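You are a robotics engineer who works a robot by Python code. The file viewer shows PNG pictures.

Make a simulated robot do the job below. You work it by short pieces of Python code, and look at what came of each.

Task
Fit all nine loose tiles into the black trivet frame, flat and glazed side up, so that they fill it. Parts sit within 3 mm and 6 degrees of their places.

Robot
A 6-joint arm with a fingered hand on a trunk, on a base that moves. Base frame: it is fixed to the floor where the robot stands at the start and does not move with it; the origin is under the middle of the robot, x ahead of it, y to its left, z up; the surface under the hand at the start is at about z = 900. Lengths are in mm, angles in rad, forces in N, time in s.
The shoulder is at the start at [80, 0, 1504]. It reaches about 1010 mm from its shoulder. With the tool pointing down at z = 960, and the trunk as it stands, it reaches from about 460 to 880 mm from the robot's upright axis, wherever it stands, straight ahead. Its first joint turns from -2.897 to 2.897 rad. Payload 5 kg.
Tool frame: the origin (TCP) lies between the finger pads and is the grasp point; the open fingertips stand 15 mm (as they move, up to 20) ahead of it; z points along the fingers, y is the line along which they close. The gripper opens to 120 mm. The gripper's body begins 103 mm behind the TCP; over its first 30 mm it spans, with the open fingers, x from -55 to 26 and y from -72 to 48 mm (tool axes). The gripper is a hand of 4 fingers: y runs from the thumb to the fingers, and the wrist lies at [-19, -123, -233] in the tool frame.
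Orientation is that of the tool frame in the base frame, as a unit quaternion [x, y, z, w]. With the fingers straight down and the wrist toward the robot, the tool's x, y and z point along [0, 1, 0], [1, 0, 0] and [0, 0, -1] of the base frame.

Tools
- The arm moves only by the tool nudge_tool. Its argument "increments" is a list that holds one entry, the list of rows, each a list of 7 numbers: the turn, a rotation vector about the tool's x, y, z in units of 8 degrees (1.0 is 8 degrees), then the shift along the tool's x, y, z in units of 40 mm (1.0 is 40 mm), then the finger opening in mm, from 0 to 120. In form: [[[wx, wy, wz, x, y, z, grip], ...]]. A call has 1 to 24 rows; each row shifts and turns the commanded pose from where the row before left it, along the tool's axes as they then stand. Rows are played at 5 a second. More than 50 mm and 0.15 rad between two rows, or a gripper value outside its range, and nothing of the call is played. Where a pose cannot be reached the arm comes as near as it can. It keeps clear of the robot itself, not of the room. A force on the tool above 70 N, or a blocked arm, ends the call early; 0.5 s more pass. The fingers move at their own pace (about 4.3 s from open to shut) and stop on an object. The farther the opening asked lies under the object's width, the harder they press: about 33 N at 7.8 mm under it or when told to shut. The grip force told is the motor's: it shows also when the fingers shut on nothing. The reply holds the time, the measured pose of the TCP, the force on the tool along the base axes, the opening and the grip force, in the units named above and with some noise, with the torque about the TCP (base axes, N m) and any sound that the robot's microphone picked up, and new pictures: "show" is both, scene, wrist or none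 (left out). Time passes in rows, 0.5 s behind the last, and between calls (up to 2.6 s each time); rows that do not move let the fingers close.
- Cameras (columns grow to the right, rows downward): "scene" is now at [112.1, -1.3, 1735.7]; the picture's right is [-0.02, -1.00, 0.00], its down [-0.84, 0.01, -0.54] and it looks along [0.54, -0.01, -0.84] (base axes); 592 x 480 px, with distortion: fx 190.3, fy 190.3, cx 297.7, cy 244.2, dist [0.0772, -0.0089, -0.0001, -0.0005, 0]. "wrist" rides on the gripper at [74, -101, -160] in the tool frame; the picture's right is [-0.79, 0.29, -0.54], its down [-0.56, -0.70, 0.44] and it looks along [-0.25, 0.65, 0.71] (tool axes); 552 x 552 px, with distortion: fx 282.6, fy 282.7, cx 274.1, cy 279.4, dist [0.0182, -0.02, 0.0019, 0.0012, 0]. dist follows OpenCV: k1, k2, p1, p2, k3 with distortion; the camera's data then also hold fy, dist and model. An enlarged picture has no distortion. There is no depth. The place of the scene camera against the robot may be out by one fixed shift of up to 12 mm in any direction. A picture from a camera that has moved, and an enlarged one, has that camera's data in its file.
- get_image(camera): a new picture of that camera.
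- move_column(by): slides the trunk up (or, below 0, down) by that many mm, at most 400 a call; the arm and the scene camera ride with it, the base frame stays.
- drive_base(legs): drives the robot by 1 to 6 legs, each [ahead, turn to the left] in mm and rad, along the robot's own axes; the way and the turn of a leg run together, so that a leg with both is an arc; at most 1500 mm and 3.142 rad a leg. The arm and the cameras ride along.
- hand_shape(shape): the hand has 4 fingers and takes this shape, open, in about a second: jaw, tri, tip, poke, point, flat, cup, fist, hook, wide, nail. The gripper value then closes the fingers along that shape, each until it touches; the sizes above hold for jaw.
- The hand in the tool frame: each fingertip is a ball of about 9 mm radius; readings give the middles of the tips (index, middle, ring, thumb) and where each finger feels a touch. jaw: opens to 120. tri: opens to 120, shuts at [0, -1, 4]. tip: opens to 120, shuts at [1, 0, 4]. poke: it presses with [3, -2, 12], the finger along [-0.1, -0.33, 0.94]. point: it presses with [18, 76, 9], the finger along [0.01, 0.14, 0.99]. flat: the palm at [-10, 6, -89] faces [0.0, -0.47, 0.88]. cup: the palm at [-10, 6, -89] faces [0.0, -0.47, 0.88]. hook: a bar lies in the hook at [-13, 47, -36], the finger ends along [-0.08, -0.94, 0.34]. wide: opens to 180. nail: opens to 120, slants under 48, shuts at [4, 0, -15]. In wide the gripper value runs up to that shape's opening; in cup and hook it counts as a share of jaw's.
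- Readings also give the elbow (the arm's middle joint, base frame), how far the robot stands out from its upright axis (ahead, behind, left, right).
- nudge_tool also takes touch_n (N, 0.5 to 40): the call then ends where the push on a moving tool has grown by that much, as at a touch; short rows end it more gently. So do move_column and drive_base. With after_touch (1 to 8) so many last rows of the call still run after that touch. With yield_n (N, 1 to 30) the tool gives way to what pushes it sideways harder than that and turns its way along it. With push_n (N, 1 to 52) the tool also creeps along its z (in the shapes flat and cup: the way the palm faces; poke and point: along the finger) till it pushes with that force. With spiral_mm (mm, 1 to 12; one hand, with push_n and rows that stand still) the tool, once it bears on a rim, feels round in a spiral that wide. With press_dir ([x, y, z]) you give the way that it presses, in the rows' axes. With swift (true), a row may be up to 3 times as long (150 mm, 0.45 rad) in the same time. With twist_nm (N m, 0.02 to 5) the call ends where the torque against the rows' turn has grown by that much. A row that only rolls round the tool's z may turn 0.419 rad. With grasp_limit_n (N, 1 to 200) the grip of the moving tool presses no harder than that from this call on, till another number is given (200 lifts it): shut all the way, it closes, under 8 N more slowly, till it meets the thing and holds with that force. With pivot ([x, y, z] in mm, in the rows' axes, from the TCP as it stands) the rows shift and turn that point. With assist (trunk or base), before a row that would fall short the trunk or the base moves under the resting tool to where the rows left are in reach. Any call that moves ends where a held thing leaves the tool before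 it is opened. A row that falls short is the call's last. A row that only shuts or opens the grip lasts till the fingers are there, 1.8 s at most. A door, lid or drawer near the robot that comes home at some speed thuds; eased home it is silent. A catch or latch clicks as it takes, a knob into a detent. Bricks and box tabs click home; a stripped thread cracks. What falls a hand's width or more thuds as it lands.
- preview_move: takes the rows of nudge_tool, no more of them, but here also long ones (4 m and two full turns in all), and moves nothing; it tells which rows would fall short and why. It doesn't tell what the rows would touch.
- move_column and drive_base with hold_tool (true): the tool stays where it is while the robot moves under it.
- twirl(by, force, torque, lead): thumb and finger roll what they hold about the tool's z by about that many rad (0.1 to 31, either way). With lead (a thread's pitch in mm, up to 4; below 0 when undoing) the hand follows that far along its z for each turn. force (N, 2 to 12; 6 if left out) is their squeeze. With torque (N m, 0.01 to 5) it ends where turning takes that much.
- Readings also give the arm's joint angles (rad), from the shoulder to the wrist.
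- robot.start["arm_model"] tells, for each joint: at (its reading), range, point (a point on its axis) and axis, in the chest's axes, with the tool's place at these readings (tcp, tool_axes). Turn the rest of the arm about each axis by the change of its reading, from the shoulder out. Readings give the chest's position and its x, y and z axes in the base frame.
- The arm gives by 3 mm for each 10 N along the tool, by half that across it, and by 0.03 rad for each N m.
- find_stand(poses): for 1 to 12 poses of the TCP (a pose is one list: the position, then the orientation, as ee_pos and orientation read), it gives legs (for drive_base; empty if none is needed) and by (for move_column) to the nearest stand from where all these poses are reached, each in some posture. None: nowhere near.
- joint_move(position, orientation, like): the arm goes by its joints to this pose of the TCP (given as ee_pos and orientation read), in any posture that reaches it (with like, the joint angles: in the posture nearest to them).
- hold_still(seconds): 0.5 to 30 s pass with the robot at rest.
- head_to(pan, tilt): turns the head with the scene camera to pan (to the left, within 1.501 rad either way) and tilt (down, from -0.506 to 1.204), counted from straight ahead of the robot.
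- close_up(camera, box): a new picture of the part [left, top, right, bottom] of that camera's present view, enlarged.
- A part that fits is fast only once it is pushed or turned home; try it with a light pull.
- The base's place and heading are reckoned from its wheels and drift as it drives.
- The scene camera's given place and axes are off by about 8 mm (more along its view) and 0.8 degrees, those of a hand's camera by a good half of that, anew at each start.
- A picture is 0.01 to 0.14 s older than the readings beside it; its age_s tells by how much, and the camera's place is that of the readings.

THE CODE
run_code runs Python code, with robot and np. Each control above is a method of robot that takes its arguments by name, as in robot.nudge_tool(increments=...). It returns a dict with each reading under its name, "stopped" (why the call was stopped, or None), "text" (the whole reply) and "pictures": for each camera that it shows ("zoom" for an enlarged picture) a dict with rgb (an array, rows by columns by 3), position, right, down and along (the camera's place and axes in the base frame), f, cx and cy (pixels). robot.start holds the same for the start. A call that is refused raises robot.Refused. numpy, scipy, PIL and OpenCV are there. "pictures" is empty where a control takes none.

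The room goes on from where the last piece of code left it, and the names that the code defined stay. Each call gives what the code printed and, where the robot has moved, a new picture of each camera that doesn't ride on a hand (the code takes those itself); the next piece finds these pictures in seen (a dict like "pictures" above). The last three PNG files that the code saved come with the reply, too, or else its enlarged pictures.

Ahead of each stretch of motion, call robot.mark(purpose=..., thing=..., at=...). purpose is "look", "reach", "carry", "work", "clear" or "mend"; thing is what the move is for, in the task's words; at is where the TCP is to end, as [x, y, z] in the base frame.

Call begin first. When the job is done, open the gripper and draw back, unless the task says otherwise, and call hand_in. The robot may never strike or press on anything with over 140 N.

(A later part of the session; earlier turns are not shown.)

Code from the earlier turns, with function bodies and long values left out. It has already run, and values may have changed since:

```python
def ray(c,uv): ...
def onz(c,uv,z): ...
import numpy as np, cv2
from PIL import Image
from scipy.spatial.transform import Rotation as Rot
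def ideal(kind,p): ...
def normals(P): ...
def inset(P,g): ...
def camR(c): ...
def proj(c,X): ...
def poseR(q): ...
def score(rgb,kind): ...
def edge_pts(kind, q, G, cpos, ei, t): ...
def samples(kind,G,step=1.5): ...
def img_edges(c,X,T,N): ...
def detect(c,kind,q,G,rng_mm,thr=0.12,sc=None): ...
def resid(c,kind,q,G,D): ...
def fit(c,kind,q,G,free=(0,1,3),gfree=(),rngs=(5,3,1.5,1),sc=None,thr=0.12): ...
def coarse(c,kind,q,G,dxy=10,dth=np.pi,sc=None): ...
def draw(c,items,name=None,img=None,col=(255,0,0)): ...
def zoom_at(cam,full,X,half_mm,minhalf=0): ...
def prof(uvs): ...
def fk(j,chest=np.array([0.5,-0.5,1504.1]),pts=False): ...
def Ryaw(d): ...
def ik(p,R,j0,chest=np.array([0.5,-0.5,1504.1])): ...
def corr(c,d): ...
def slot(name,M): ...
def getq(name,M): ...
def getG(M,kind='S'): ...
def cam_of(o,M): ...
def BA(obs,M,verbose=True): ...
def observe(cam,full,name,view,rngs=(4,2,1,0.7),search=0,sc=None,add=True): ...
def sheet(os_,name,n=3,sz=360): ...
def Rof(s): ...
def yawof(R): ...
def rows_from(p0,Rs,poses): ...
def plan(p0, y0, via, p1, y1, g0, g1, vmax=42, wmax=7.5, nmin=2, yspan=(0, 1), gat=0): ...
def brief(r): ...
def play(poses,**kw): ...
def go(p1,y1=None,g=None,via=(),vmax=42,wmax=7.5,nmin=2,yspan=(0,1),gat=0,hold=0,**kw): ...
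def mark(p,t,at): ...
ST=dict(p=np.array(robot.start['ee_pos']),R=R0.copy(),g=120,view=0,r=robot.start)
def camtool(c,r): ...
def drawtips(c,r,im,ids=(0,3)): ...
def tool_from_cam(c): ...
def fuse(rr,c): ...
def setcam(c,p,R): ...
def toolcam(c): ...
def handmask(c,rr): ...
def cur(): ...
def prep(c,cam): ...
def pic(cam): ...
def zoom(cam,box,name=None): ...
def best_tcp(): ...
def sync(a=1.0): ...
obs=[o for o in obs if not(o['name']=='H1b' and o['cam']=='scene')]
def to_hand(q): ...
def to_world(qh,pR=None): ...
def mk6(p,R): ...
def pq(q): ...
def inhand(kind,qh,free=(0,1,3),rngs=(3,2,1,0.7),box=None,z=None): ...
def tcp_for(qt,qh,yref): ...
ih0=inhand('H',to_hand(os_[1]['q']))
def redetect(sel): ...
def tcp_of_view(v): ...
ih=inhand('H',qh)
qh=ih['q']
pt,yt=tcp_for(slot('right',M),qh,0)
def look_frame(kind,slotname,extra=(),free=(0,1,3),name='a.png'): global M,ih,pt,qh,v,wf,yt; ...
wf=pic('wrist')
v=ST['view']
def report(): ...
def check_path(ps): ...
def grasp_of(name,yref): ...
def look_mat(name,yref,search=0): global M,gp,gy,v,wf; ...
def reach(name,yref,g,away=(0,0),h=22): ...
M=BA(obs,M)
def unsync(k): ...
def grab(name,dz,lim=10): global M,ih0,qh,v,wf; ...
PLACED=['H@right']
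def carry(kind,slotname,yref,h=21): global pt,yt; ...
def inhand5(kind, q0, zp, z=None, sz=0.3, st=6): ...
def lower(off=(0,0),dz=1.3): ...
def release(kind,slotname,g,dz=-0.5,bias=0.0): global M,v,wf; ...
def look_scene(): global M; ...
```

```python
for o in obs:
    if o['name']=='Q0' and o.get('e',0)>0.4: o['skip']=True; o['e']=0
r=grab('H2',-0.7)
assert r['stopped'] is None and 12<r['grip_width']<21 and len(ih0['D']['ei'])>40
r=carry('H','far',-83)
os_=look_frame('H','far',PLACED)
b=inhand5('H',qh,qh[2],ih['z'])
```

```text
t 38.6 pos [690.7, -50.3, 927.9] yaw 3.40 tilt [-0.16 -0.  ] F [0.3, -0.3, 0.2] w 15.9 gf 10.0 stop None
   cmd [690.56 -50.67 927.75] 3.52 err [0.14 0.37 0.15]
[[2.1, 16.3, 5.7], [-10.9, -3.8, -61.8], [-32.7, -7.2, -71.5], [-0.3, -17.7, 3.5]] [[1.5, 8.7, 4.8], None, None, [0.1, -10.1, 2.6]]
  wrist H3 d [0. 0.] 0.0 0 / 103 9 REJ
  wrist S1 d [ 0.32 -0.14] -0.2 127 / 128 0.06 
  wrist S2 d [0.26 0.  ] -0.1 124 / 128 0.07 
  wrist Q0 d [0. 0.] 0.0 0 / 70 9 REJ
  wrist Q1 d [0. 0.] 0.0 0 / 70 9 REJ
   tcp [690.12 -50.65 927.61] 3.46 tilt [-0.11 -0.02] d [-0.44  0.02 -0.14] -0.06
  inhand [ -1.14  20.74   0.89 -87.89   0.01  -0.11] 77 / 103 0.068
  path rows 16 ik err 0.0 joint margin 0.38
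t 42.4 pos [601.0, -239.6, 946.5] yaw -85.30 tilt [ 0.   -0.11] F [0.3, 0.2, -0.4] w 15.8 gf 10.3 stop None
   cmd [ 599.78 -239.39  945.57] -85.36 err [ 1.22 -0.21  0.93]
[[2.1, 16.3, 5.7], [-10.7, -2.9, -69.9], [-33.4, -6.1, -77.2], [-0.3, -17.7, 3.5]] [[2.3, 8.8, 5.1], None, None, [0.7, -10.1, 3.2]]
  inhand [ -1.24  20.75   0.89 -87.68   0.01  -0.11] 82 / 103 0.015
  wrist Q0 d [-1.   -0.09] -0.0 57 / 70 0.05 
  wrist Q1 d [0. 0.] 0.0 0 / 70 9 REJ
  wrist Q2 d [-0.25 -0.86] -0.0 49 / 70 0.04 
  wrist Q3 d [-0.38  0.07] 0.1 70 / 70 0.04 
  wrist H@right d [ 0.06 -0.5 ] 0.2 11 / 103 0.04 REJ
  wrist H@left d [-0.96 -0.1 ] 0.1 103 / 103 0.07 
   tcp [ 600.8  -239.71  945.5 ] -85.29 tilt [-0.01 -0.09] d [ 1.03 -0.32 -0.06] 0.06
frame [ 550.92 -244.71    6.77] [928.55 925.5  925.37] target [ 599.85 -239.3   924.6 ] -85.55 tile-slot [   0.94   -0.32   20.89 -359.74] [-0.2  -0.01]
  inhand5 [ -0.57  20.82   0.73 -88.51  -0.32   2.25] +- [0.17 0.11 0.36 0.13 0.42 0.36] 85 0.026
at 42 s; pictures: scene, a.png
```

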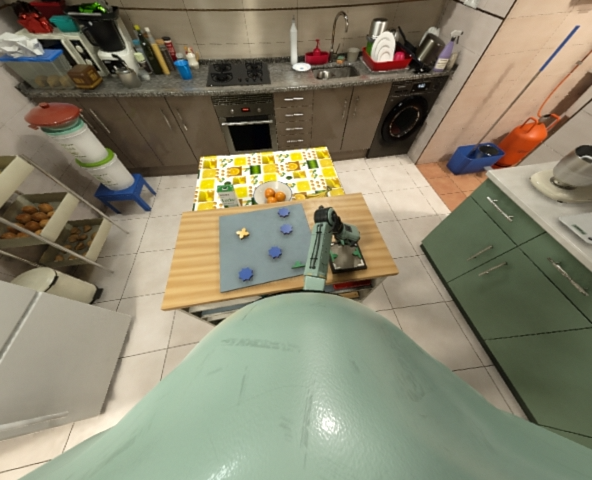

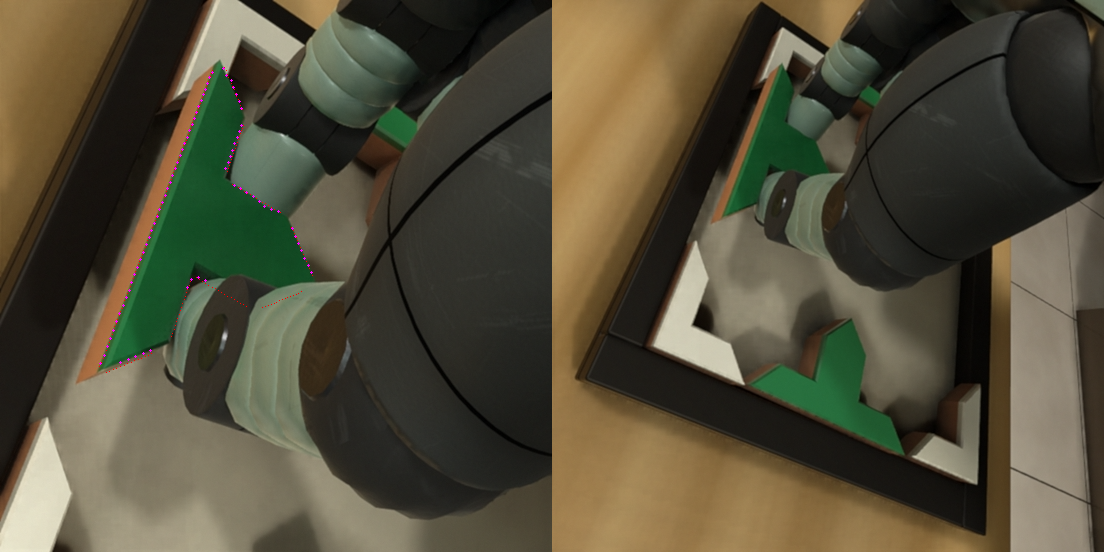

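```python
qm=(qh+b['q'])/2; pt,yt=tcp_for(slot('far',M),qm,-83)
r=lower((-0.2,0))
os_=look_frame('H','far',PLACED)
b=inhand5('H',qh,qh[2],ih['z'])
```

```text
t 44.0 pos [599.2, -238.6, 925.7] yaw -85.30 tilt [ 0.   -0.11] F [-1.2, -0.5, -0.4] w 16.4 gf 10.6 stop None
   cmd [ 599.61 -239.12  925.98] -85.14 err [-0.41  0.52 -0.28]
  inhand [ -0.37  20.97   0.89 -89.13   0.01  -0.11] 83 / 103 0.077
  wrist Q0 d [-0.09 -0.21] 0.1 47 / 70 0.01 
  wrist Q1 d [0. 0.] 0.0 0 / 70 9 REJ
  wrist Q2 d [-0.17 -0.34] -0.0 44 / 70 0.02 
  wrist Q3 d [-0.25 -0.12] 0.0 70 / 70 0.05 
  wrist H@right d [0. 0.] 0.0 1 / 103 9 REJ
  wrist H@left d [-0.24 -0.22] 0.1 94 / 103 0.06 
   tcp [ 599.25 -238.28  925.65] -85.25 tilt [-0.05 -0.14] d [-0.35  0.84 -0.33] -0.11
frame [ 550.86 -244.65    6.77] [928.64 925.58 925.47] target [ 599.56 -238.92  924.69] -84.1 tile-slot [  -0.26    0.23    0.94 -361.15] [-0.26  0.03]
  inhand5 [ -0.01  20.95   0.73 -89.49  -0.35   0.89] +- [0.18 0.11 0.36 0.13 0.35 0.34] 83 0.03
at 44 s; pictures: scene, a.png
```

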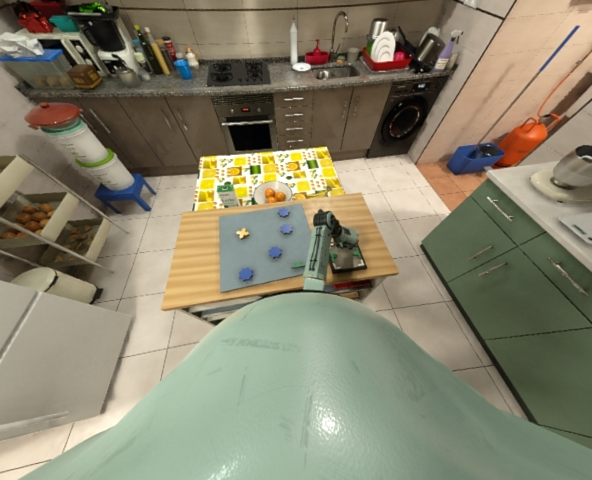

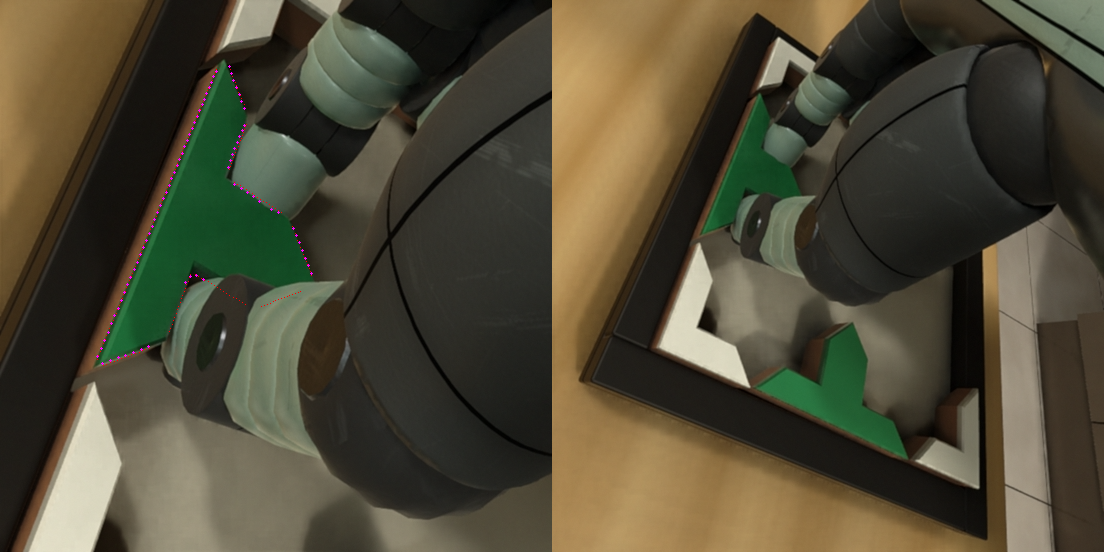

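```python
r=release('H','far',34,dz=-0.2,bias=0.2)
d=getq('H@far',M)-slot('far',M); assert np.linalg.norm(d[:2])<1.5 and abs(d[3])<0.04
Image.open('a.png').save('c.png')
r=reach('H3',-82,34,away=(-3,0))
look_mat('H3',-82)
look_scene()
```

```text
t 46.0 pos [599.3, -237.5, 925.4] yaw -83.93 tilt [ 0.01 -0.11] F [-0.7, -0.8, -0.4] w 35.3 gf 0.1 stop None
   cmd [ 599.58 -239.12  924.49] -84.10 err [-0.28  1.62  0.91]
  wrist H@far d [-0.44  0.21] -1.5 92 / 103 0.05 
  wrist Q0 d [-0.49  0.06] 0.1 47 / 70 0.0 
  wrist Q1 d [0. 0.] 0.0 0 / 70 9 REJ
  wrist Q2 d [ 0.19 -2.48] 0.1 42 / 70 0.05 
  wrist Q3 d [-0.23  0.17] 0.0 70 / 70 0.04 
  wrist H@right d [0. 0.] 0.0 0 / 103 9 REJ
  wrist H@left d [-0.38  0.09] 0.0 100 / 103 0.09 
   tcp [ 599.35 -238.3   924.77] -83.96 tilt [-0.02 -0.16] d [-0.23  0.81  0.29] 0.14
   H@right off (frame axes) [-1.16 -0.17] -0.25 deg
   H@left off (frame axes) [ 0.74 -0.09] -0.98 deg
   H@far off (frame axes) [-0.23  0.17] -1.51 deg
   frame [ 550.87 -244.61    6.77] [928.68 925.59 925.5 ]
rel hand [  0.11  20.91   0.73 -90.78   0.04   0.16]
  path rows 10 ik err 0.0 joint margin 0.05
t 48.4 pos [511.3, -14.5, 950.1] yaw -81.51 tilt [0.11 0.01] F [-0.2, 0.4, 0.6] w 35.3 gf 0.0 stop None
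   cmd [511.52 -13.23 950.68] -81.55 err [-0.22 -1.27 -0.58]
  wrist H3 d [0.15 0.19] 0.0 62 / 103 0.1 
  wrist S1 d [0. 0.] 0.0 0 / 128 9 REJ
  wrist S3 d [0.31 0.28] -0.0 86 / 128 0.12 
  wrist Q0 d [0. 0.] 0.0 0 / 70 9 REJ
  wrist Q1 d [ 0.3 -1.1] -0.1 58 / 70 0.01 
  wrist Q2 d [ 0.85 -0.86] 0.1 69 / 70 0.06 
  wrist Q3 d [ 0.61 -0.54] -0.0 68 / 70 0.05 
   tcp [510.68 -15.24 949.41] -81.59 tilt [0.18 0.07] d [-0.85 -2.01 -1.27] -0.05
grasp [511.55 -13.06 928.61] -81.5 wrist [0.76 1.13 6.27] z [928.61 925.52 925.44] [('X', 0.31), ('H@right', 0.37), ('H@left', 0.32)]
  scene H@right d [ 0.17 -0.78] -0.1 98 / 103 0.24 
  scene H@left d [-0.03  0.18] -0.1 100 / 103 0.02 
  scene H@far d [1.17 0.5 ] 0.1 102 / 103 0.6 REJ
   H@right off (frame axes) [-1.13 -0.24] -0.28 deg
   H@left off (frame axes) [ 0.73 -0.09] -0.99 deg
   H@far off (frame axes) [-0.24  0.16] -1.52 deg
   frame [ 550.92 -244.62    6.78] [928.59 925.53 925.41]
at 48 s; pictures: scene, c.png, a.png, b.png
```

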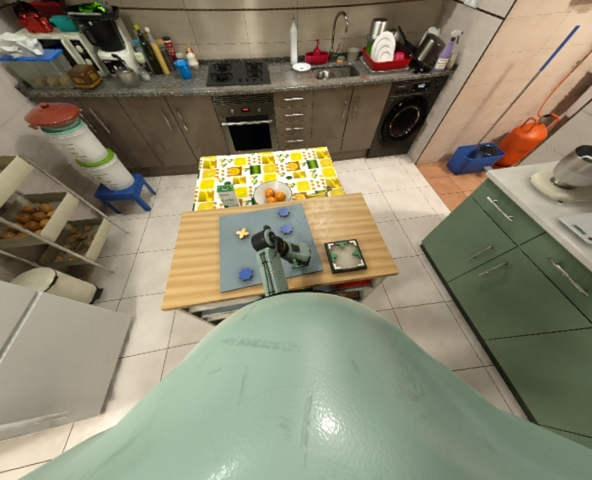

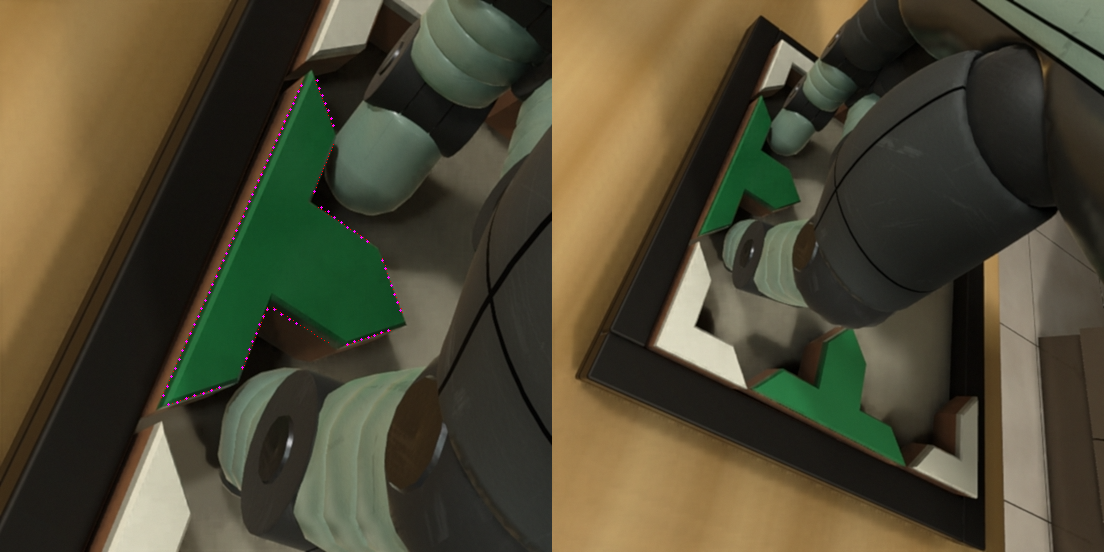

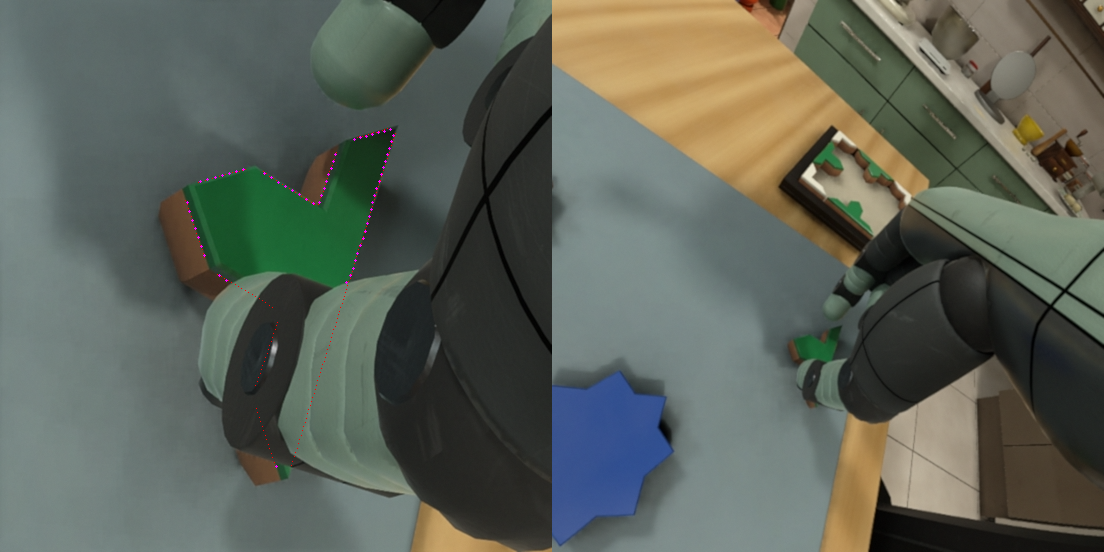

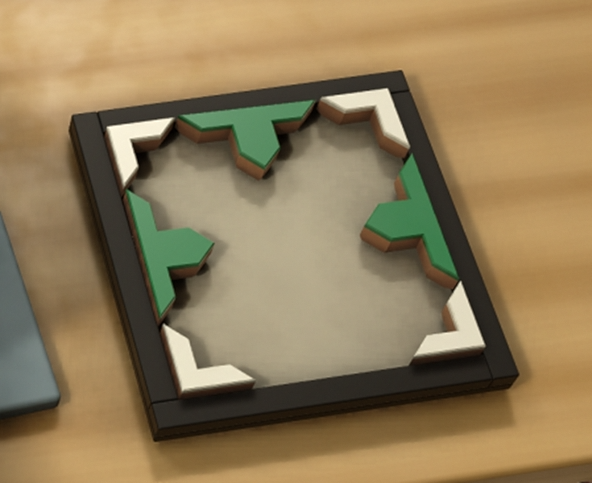

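```python
r=grab('H3',-0.7)
assert r['stopped'] is None and 12<r['grip_width']<21 and len(ih0['D']['ei'])>35
r=carry('H','near',-83)
os_=look_frame('H','near',PLACED)
b=inhand5('H',qh,qh[2],ih['z'])
```

```text
t 51.5 pos [511.3, -11.4, 929.3] yaw -81.51 tilt [0.11 0.12] F [0.3, 0.2, 0.9] w 14.7 gf 10.2 stop None
   cmd [511.55 -13.06 927.91] -81.50 err [-0.25  1.66  1.39]
[[2.6, 14.6, 5.2], [-11.1, -4.3, -60.9], [-32.9, -8.2, -70.9], [-0.3, -20.0, 2.9]] [[1.8, 8.2, 5.0], None, None, [-0.1, -10.8, 3.6]]
  wrist S1 d [0. 0.] 0.0 0 / 128 9 REJ
  wrist S3 d [-0.36 -0.07] 0.0 88 / 128 0.17 
  wrist Q0 d [0. 0.] 0.0 0 / 70 9 REJ
  wrist Q1 d [-0.38 -2.19] 0.1 44 / 70 0.03 
  wrist Q2 d [ 0.26 -1.77] 0.1 69 / 70 0.04 
  wrist Q3 d [ 0.07 -1.28] 0.0 68 / 70 0.07 
   tcp [511.35 -11.64 927.88] -81.56 tilt [0.2 0.2] d [-0.2   1.42 -0.02] -0.06
  inhand [ -0.1  -20.8    0.86  94.28  -0.22  -0.17] 41 / 103 0.192
  path rows 11 ik err 0.0 joint margin 0.04
t 54.2 pos [504.2, -252.2, 947.2] yaw -87.36 tilt [ 0.   -0.11] F [1.1, -0.1, -0.3] w 14.8 gf 10.3 stop None
   cmd [ 502.16 -252.06  945.71] -87.50 err [ 2.04 -0.14  1.49]
[[2.6, 14.6, 5.2], [-11.2, -3.0, -70.0], [-33.0, -4.6, -77.3], [-0.3, -20.0, 2.9]] [[1.5, 8.2, 5.4], None, None, [0.7, -11.4, 2.8]]
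  inhand [  0.01 -20.21   0.86  95.56  -0.22  -0.17] 42 / 103 0.08
  wrist Q0 d [ 0.03 -0.49] -0.1 70 / 70 0.07 
  wrist Q1 d [ 0.15 -1.1 ] -0.2 23 / 70 0.01 
  wrist Q2 d [ 0.56 -1.1 ] 0.2 66 / 70 0.07 
  wrist Q3 d [ 0.48 -0.51] -0.1 70 / 70 0.13 
  wrist H@right d [ 0.52 -1.22] 0.0 103 / 103 0.06 
  wrist H@left d [ 0.23 -0.46] -0.0 103 / 103 0.07 
  wrist H@far d [ 0.89 -0.42] 0.2 103 / 103 0.11 
   tcp [ 503.73 -252.52  946.33] -87.40 tilt [0.05 0.04] d [ 1.57 -0.46  0.62] 0.10
frame [ 550.93 -244.62    6.78] [928.68 925.6  925.6 ] target [ 501.6  -252.45  924.74] -88.78 tile-slot [ 2.15 -0.55 21.57  1.38] [-0.14  0.16]
  inhand5 [ -0.14 -20.62   0.26  94.11   1.49   2.18] +- [0.2  0.14 0.27 0.21 0.33 0.33] 48 0.074
at 54 s; pictures: scene, a.png
```

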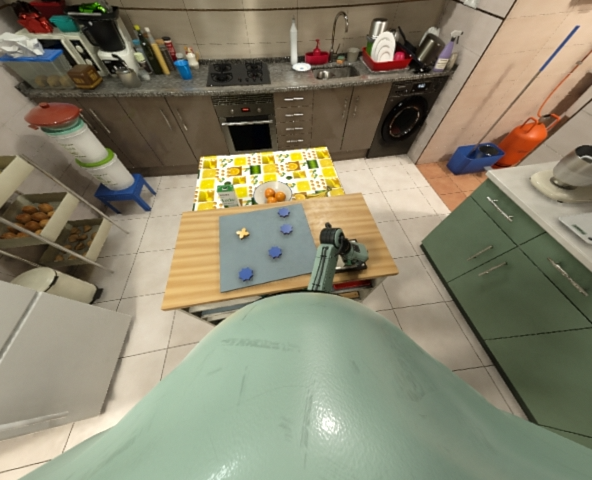

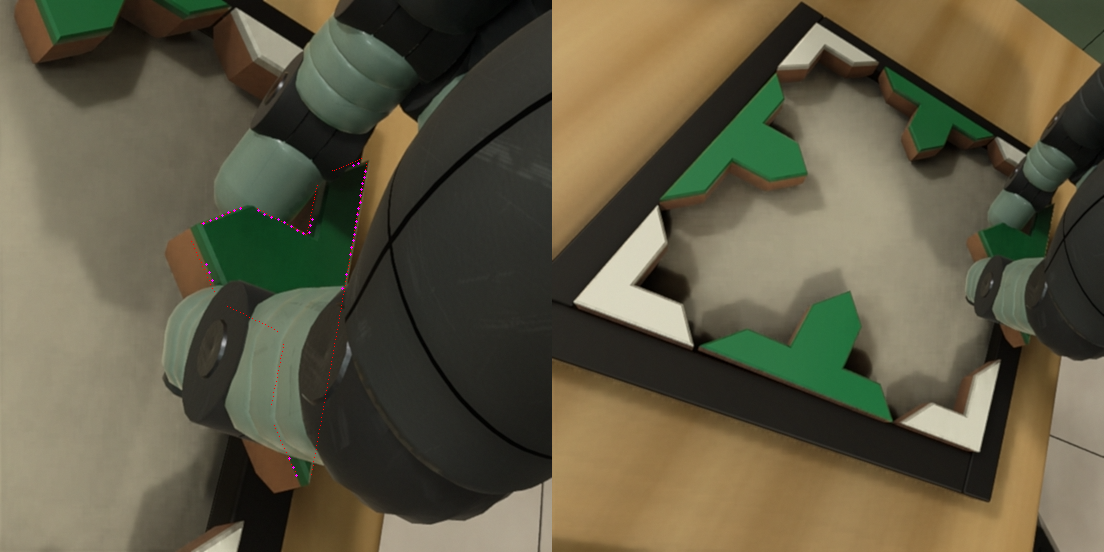

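```python
pt,yt=tcp_for(slot('near',M),b['q'],-83)
r=lower((0.2,0))
os_=look_frame('H','near',PLACED)
b=inhand5('H',b['q'],0.5,ih['z']); print(tcp_for(slot('near',M),b['q'],-83)); Image.fromarray(b['im']).save('b.png')
o=observe('scene',seen['scene'],'Q1',v,add=False); zoom('scene',[322,240,376,284],'c.png');
```

```text
t 55.8 pos [502.8, -253.2, 928.0] yaw -87.36 tilt [ 0.   -0.11] F [0.1, 0.3, -0.5] w 16.0 gf 9.9 stop None
   cmd [ 502.21 -252.07  926.64] -87.33 err [ 0.59 -1.13  1.36]
  inhand [ -1.11 -21.07   0.86  91.64  -0.22  -0.17] 33 / 103 0.086
  wrist Q0 d [-0.1  -0.46] -0.1 67 / 70 0.03 
  wrist Q1 d [-0.04 -0.61] 0.0 20 / 70 0.03 REJ
  wrist Q2 d [-0.13 -0.48] 0.2 63 / 70 0.06 
  wrist Q3 d [-0.25 -0.51] -0.0 70 / 70 0.09 
  wrist H@right d [ 0.07 -0.61] 0.1 103 / 103 0.1 
  wrist H@left d [-0.15 -0.47] -0.0 103 / 103 0.06 
  wrist H@far d [-0.07 -0.36] 0.2 103 / 103 0.05 
   tcp [ 502.16 -252.51  927.88] -87.38 tilt [ 0.1  -0.02] d [-0.05 -0.45  1.24] -0.05
frame [ 550.9  -244.63    6.78] [928.7  925.62 925.65] target [ 502.45 -252.11  924.76] -84.86 tile-slot [-0.31  0.53  3.08 -2.52] [-0.2   0.12]
  inhand5 [ -0.88 -20.4    0.2   90.69   0.83   3.29] +- [0.19 0.13 0.28 0.15 0.39 0.28] 38 0.07
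(array([ 501.75, -251.61,  925.42]), np.float64(-83.9138541388441))
  scene Q1 d [0.86 0.22] 0.7 2 / 70 9 REJ
at 56 s; pictures: scene, a.png, b.png, c.png
```

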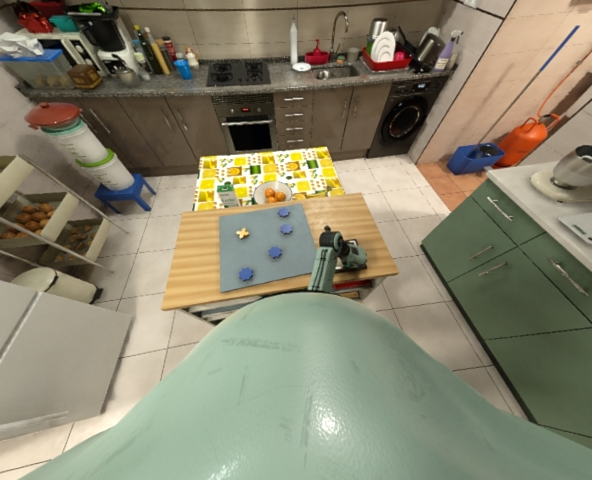

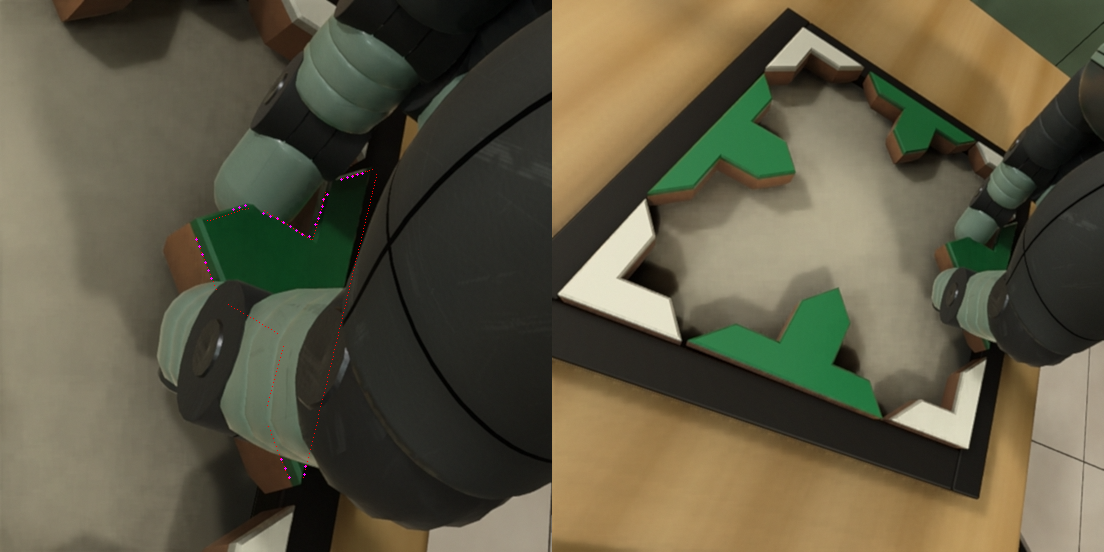

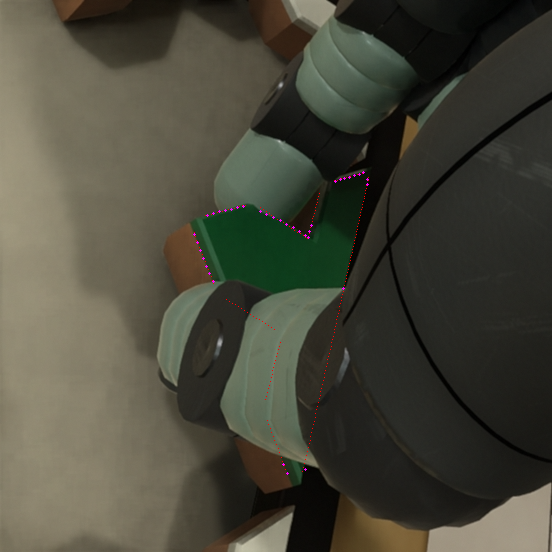

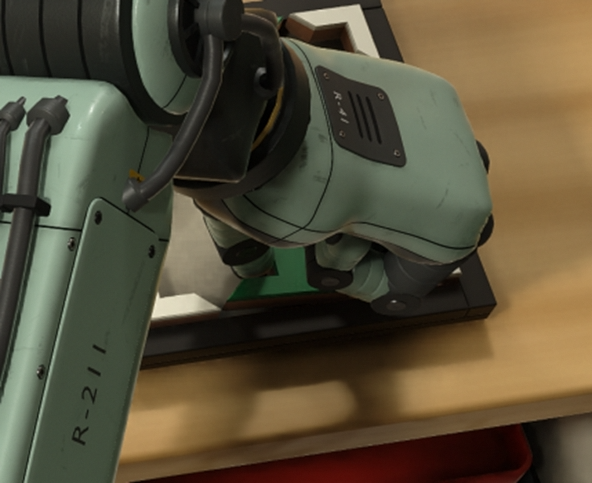

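```python
pt=np.array([502.1,-251.8,925.1]); yt=-84.5
r=release('H','near',34,dz=-0.1,bias=0.2)
```

```text
t 58.0 pos [501.5, -252.9, 925.1] yaw -84.38 tilt [ 0.12 -0.11] F [-0.1, -0.2, 0.4] w 35.1 gf 0.1 stop None
   cmd [ 502.12 -252.    925.  ] -84.50 err [-0.62 -0.9   0.1 ]
  wrist H@near d [0.09 0.26] -0.6 40 / 103 0.11 
  wrist Q0 d [-0.47 -0.09] -0.1 65 / 70 0.03 
  wrist Q1 d [-0.32 -0.46] 0.1 17 / 70 0.02 REJ
  wrist Q2 d [-0.27 -0.4 ] 0.1 62 / 70 0.05 
  wrist Q3 d [-0.33 -0.18] 0.0 70 / 70 0.08 
  wrist H@right d [-0.35 -0.41] 0.0 101 / 103 0.1 
  wrist H@left d [-0.35 -0.16] -0.0 103 / 103 0.05 
  wrist H@far d [-0.24 -0.24] 0.1 103 / 103 0.09 
   tcp [ 502.18 -252.58  924.78] -84.34 tilt [ 0.1  -0.01] d [ 0.06 -0.58 -0.22] 0.16
   H@right off (frame axes) [-1.11 -0.12] -0.21 deg
   H@left off (frame axes) [ 0.78 -0.04] -0.99 deg
   H@far off (frame axes) [0.11 0.51] -1.32 deg
   H@near off (frame axes) [0.63 0.46] -0.60 deg
   frame [ 550.86 -244.61    6.78] [928.74 925.65 925.69]
rel hand [ -2.24 -20.14   0.95  90.52  -0.1    0.02]
at 58 s; pictures: scene, a.png
```

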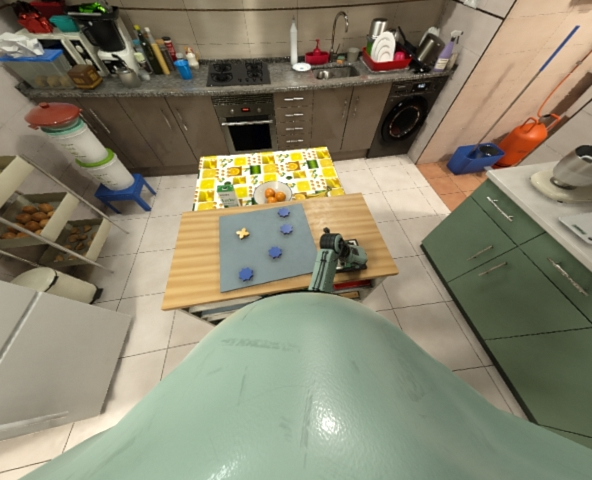

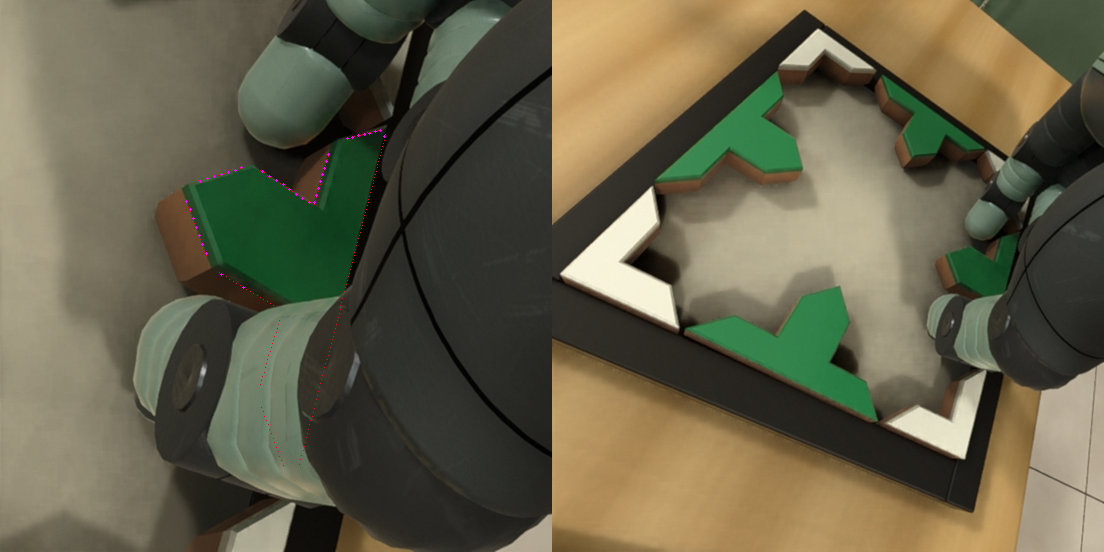

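```python
r=reach('X',-55,48,away=(3,0))
look_mat('X',-55); print(r['fingertips'])
look_scene()
```

```text
path rows 17 ik err 0.0 joint margin 0.16
t 62.0 pos [693.4, 263.0, 949.9] yaw -54.94 tilt [0. 0.] F [-1.1, -0.8, -0.4] w 45.0 gf 0.0 stop None
   cmd [694.05 263.79 950.74] -54.93 err [-0.65 -0.79 -0.84]
  wrist X d [-0.46 -0.23] -0.3 88 / 120 0.17 
  wrist S1 d [-0.7  0.3] -0.1 114 / 128 0.17 
  wrist S2 d [0. 0.] 0.0 0 / 128 9 REJ
  wrist S3 d [0.24 0.29] 0.2 75 / 128 0.17 
  wrist Q0 d [0. 0.] 0.0 0 / 70 9 REJ
  wrist Q1 d [0. 0.] 0.0 0 / 70 9 REJ
  wrist Q2 d [0. 0.] 0.0 0 / 70 9 REJ
  wrist Q3 d [0. 0.] 0.0 0 / 70 9 REJ
   tcp [693.89 264.2  950.37] -55.01 tilt [-0.12 -0.01] d [-0.16  0.41 -0.36] -0.08
grasp [693.85 263.69 928.81] -54.94 wrist [0.75 1.07 6.08] z [928.81 925.74 925.78] [('X', 0.33), ('H@right', 0.37), ('H@far', 0.31), ('H@right', 0.31)]
[[0.4, 32.8, 4.0], [-11.2, -5.5, -56.3], [-33.1, -8.6, -65.2], [0.2, -33.7, 3.5]]
  scene H@right d [ 0.1 -0.7] -0.0 98 / 103 0.18 
  scene H@left d [-0.2   0.17] 0.0 101 / 103 0.04 
  scene H@far d [ 0.82 -0.99] -0.2 102 / 103 0.28 
  scene H@near d [-0.34 -0.18] 0.5 103 / 103 0.01 
   H@right off (frame axes) [-1.1  -0.18] -0.21 deg
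   H@left off (frame axes) [ 0.77 -0.04] -0.99 deg
   H@far off (frame axes) [0.13 0.48] -1.32 deg
   H@near off (frame axes) [0.38 0.29] -0.18 deg
   frame [ 550.85 -244.53    6.79] [928.79 925.75 925.74]
at 62 s; pictures: scene, a.png, b.png
```

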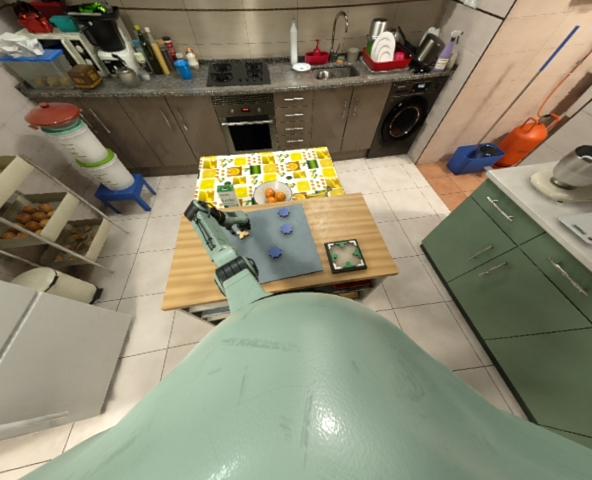

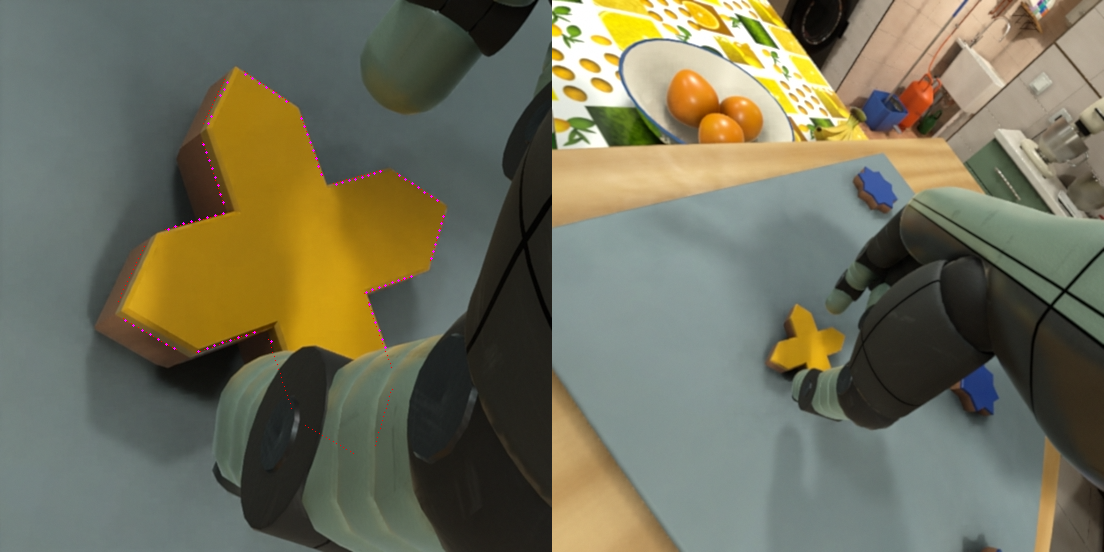

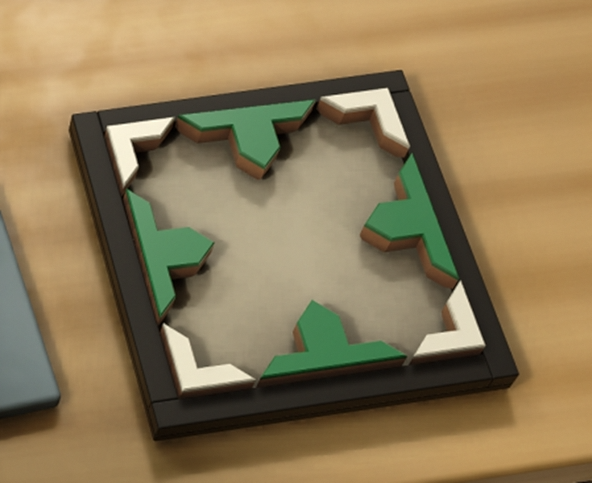

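```python
PER=90
def tcp_for(qt,qh,yref):
    y=np.degrees(qt[3]-qh[3]); y=(y-yref+PER/2)%PER-PER/2+yref
    return qt[:3]-Rot.from_euler('z',y,degrees=True).apply(qh[:3]),y
r=grab('X',-0.7)
assert r['stopped'] is None and 25<r['grip_width']<40 and len(ih0['D']['ei'])>35
Image.fromarray(ih0['im']).save('b.png'); a=inhand5('X',qh,qh[2],ih0['z'])
r=carry('X','mid',-38)
os_=look_frame('X','mid',PLACED)
b=inhand5('X',qh,qh[2],ih['z'])
```

```text
t 65.0 pos [692.5, 264.3, 927.7] yaw -54.94 tilt [-0.14  0.07] F [0.2, 0.3, -0.2] w 31.5 gf 9.1 stop None
   cmd [693.85 263.69 928.11] -54.94 err [-1.35  0.61 -0.41]
[[1.1, 24.0, 4.8], [-10.9, -3.6, -62.6], [-33.2, -8.2, -72.0], [-0.2, -24.6, 3.7]] [[0.8, 18.4, 5.1], None, None, [-0.4, -18.7, 3.3]]
  wrist S1 d [-0.    0.94] 0.0 110 / 128 0.13 
  wrist S2 d [0. 0.] 0.0 0 / 128 9 REJ
  wrist S3 d [0.17 0.38] 0.0 48 / 128 0.02 
  wrist Q0 d [0. 0.] 0.0 0 / 70 9 REJ
  wrist Q1 d [0. 0.] 0.0 0 / 70 9 REJ
  wrist Q2 d [0. 0.] 0.0 0 / 70 9 REJ
  wrist Q3 d [0. 0.] 0.0 0 / 70 9 REJ
   tcp [692.47 264.13 927.7 ] -54.97 tilt [-0.11 -0.03] d [-1.39  0.44 -0.41] -0.03
  inhand [ 0.26  0.73  1.03 45.24  0.11 -0.04] 68 / 120 0.167
  inhand5 [ 0.44  0.32  0.88 46.47  1.54  0.43] +- [0.17 0.11 0.27 0.12 0.26 0.22] 67 0.078
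  path rows 19 ik err 0.0 joint margin 0.31
t 69.3 pos [551.2, -246.3, 946.5] yaw -38.30 tilt [ 0.15 -0.05] F [0.5, -0.2, 0.6] w 26.0 gf 10.0 stop None
   cmd [ 550.19 -244.96  945.67] -38.46 err [ 1.01 -1.34  0.83]
[[1.1, 22.8, 4.6], [-10.7, -2.0, -68.5], [-33.5, -5.4, -77.4], [0.4, -24.3, 4.4]] [[0.5, 18.2, 5.1], None, None, [0.1, -18.9, 3.7]]
  inhand [ 0.09  1.01  1.03 45.23  0.11 -0.04] 60 / 120 0.154
  wrist Q0 d [0.44 0.12] -0.2 70 / 70 0.08 
  wrist Q1 d [0. 0.] 0.0 0 / 70 9 REJ
  wrist Q2 d [ 0.55 -0.33] -0.0 43 / 70 0.03 
  wrist Q3 d [ 0.44 -0.1 ] 0.0 70 / 70 0.08 
  wrist H@right d [-0.39  0.67] -2.4 17 / 103 0.12 REJ
  wrist H@left d [ 0.55 -0.  ] -0.0 103 / 103 0.06 
  wrist H@far d [ 0.46 -0.14] 0.0 98 / 103 0.06 
  wrist H@near d [0.28 0.05] 0.1 80 / 103 0.04 
   tcp [ 550.41 -246.09  946.82] -38.29 tilt [ 0.12 -0.02] d [ 0.21 -1.14  1.16] 0.17
frame [ 550.86 -244.54    6.79] [928.75 925.7  925.69] target [ 550.16 -245.28  924.68] -38.45 tile-slot [ 0.24 -0.81 22.15  0.16] [ 0.04 -0.22]
  inhand5 [ 0.16  0.55  0.81 46.42  1.64  1.48] +- [0.15 0.1  0.25 0.12 0.31 0.21] 69 0.081
at 69 s; pictures: scene, b.png, a.png
```

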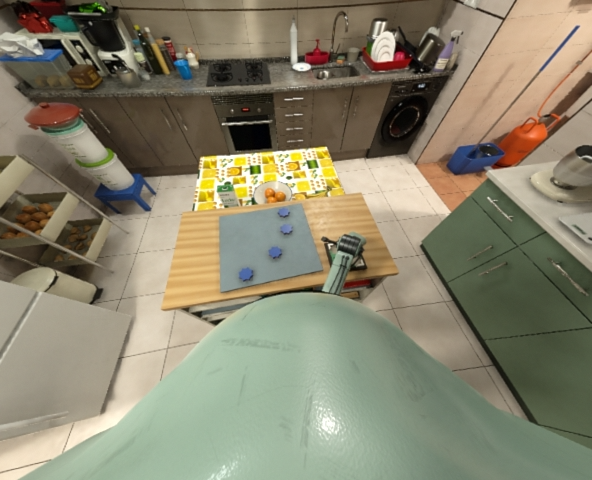

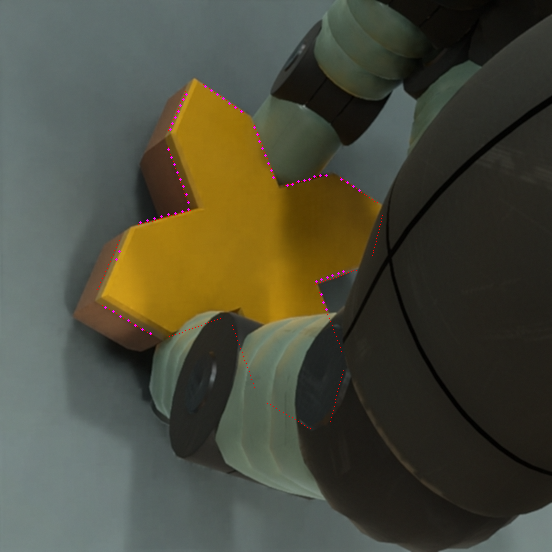

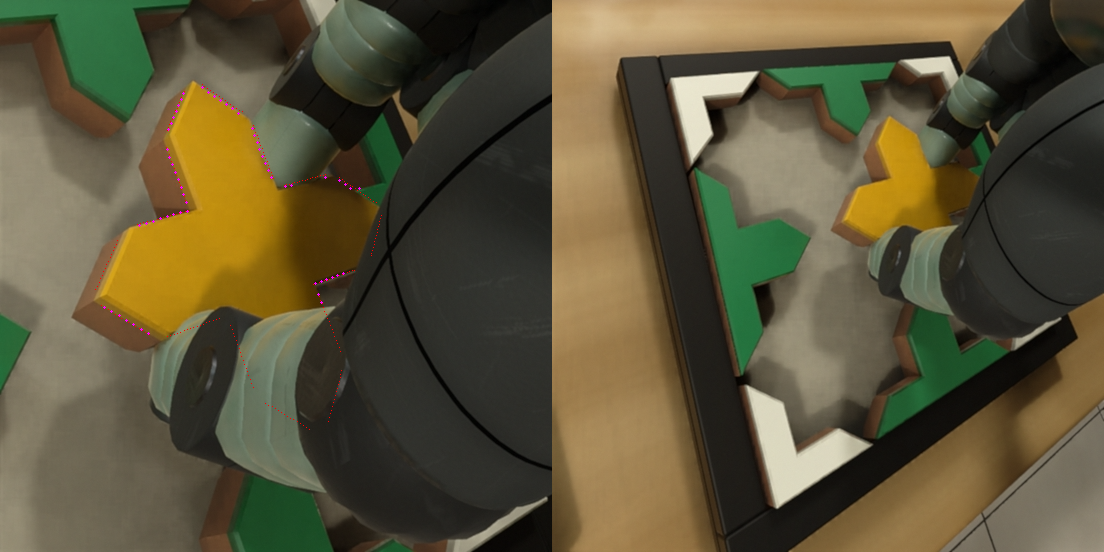

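```python
pt,yt=tcp_for(slot('mid',M),(qh+b['q'])/2,-38)
r=lower((0,0))
os_=look_frame('X','mid',PLACED)
b=inhand5('X',qh,qh[2],ih['z']); print(tcp_for(slot('mid',M),b['q'],-38))
```

```text
t 70.9 pos [552.0, -243.9, 925.4] yaw -38.92 tilt [-0.05 -0.15] F [0.3, -0.2, -1.0] w 26.0 gf 10.1 stop None
   cmd [ 550.28 -245.06  926.09] -39.04 err [ 1.72  1.16 -0.69]
  inhand [-0.33  1.24  1.03 43.94  0.11 -0.04] 55 / 120 0.202
  wrist Q0 d [0.1  0.65] -0.2 70 / 70 0.1 
  wrist Q1 d [0.54 0.06] 0.0 12 / 70 0.02 REJ
  wrist Q2 d [0.03 0.73] -0.0 30 / 70 0.01 
  wrist Q3 d [-0.04  0.61] 0.0 70 / 70 0.05 
  wrist H@right d [0. 0.] 0.0 0 / 103 9 REJ
  wrist H@left d [0.16 0.61] 0.0 103 / 103 0.06 
  wrist H@far d [-0.03  0.77] -0.0 91 / 103 0.07 
  wrist H@near d [0.06 0.47] 0.0 70 / 103 0.05 
   tcp [ 551.94 -244.81  925.48] -38.82 tilt [ 0.04 -0.12] d [ 1.66  0.26 -0.6 ] 0.22
frame [ 550.86 -244.51    6.79] [928.74 925.68 925.68] target [ 550.38 -245.7   924.65] -37.15 tile-slot [ 1.59  0.88  0.83 -1.66] [-0.06 -0.14]
  inhand5 [-0.07  0.56  1.01 45.76  1.36  1.63] +- [0.17 0.1  0.28 0.13 0.35 0.23] 58 0.085
(array([ 550.57, -244.99,  924.67]), np.float64(-38.97588748431347))
at 71 s; pictures: scene, a.png
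```

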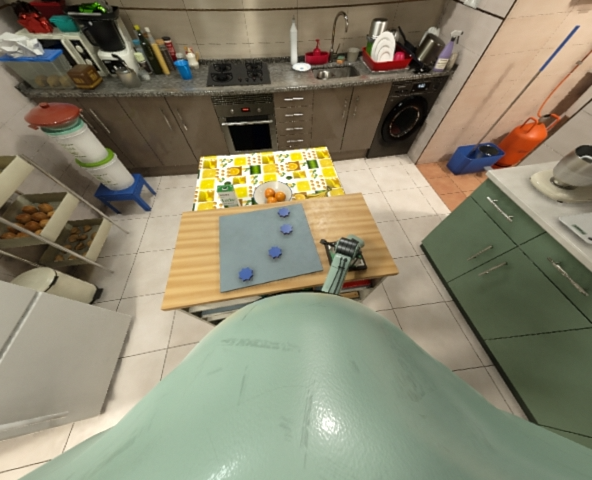

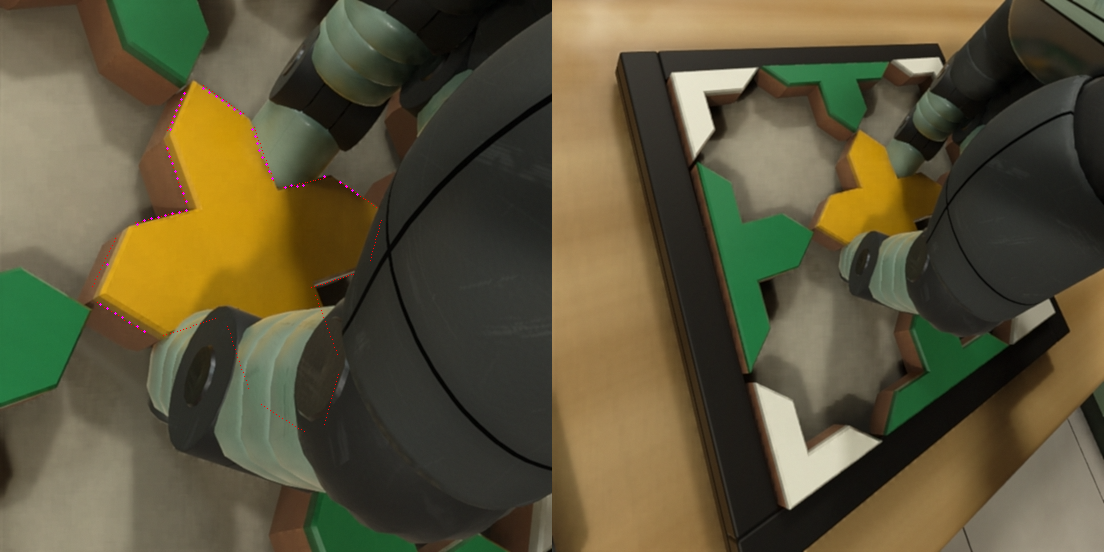

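```python
pt,yt=tcp_for(slot('mid',M),np.array([-0.15,0.7,1.0,np.radians(45.4)]),-38)
r=release('X','mid',48,dz=-0.2)
```

```text
t 72.9 pos [549.0, -244.8, 925.4] yaw -38.92 tilt [-0.05 -0.15] F [-0.3, 0.4, 0.3] w 47.9 gf 0.0 stop None
   cmd [ 550.54 -245.15  924.48] -38.61 err [-1.54  0.35  0.92]
  wrist X@mid d [0.15 0.25] -2.3 72 / 120 0.15 
  wrist Q0 d [-0.56 -0.07] -0.4 70 / 70 0.14 
  wrist Q1 d [0. 0.] 0.0 0 / 70 9 REJ
  wrist Q2 d [-0.31 -0.49] 0.0 31 / 70 0.03 
  wrist Q3 d [-0.39 -0.28] -0.0 70 / 70 0.06 
  wrist H@right d [0. 0.] 0.0 1 / 103 9 REJ
  wrist H@left d [-0.37 -0.21] -0.0 103 / 103 0.06 
  wrist H@far d [-0.38 -0.32] -0.0 96 / 103 0.07 
  wrist H@near d [-0.65 -0.35] -0.1 63 / 103 0.05 
   tcp [ 550.31 -244.86  925.25] -38.81 tilt [ 0.07 -0.11] d [-0.23  0.29  0.77] -0.19
   H@right off (frame axes) [-1.09 -0.17] -0.21 deg
   H@left off (frame axes) [ 0.83 -0.03] -0.98 deg
   H@far off (frame axes) [0.13 0.53] -1.31 deg
   H@near off (frame axes) [0.3  0.27] -0.08 deg
   X@mid off (frame axes) [0.7  0.52] -2.34 deg
   frame [ 550.84 -244.52    6.78] [928.76 925.69 925.69]
rel hand [ 0.32  1.46  0.44 43.25  0.05  0.12]
at 73 s; pictures: scene, a.png
```

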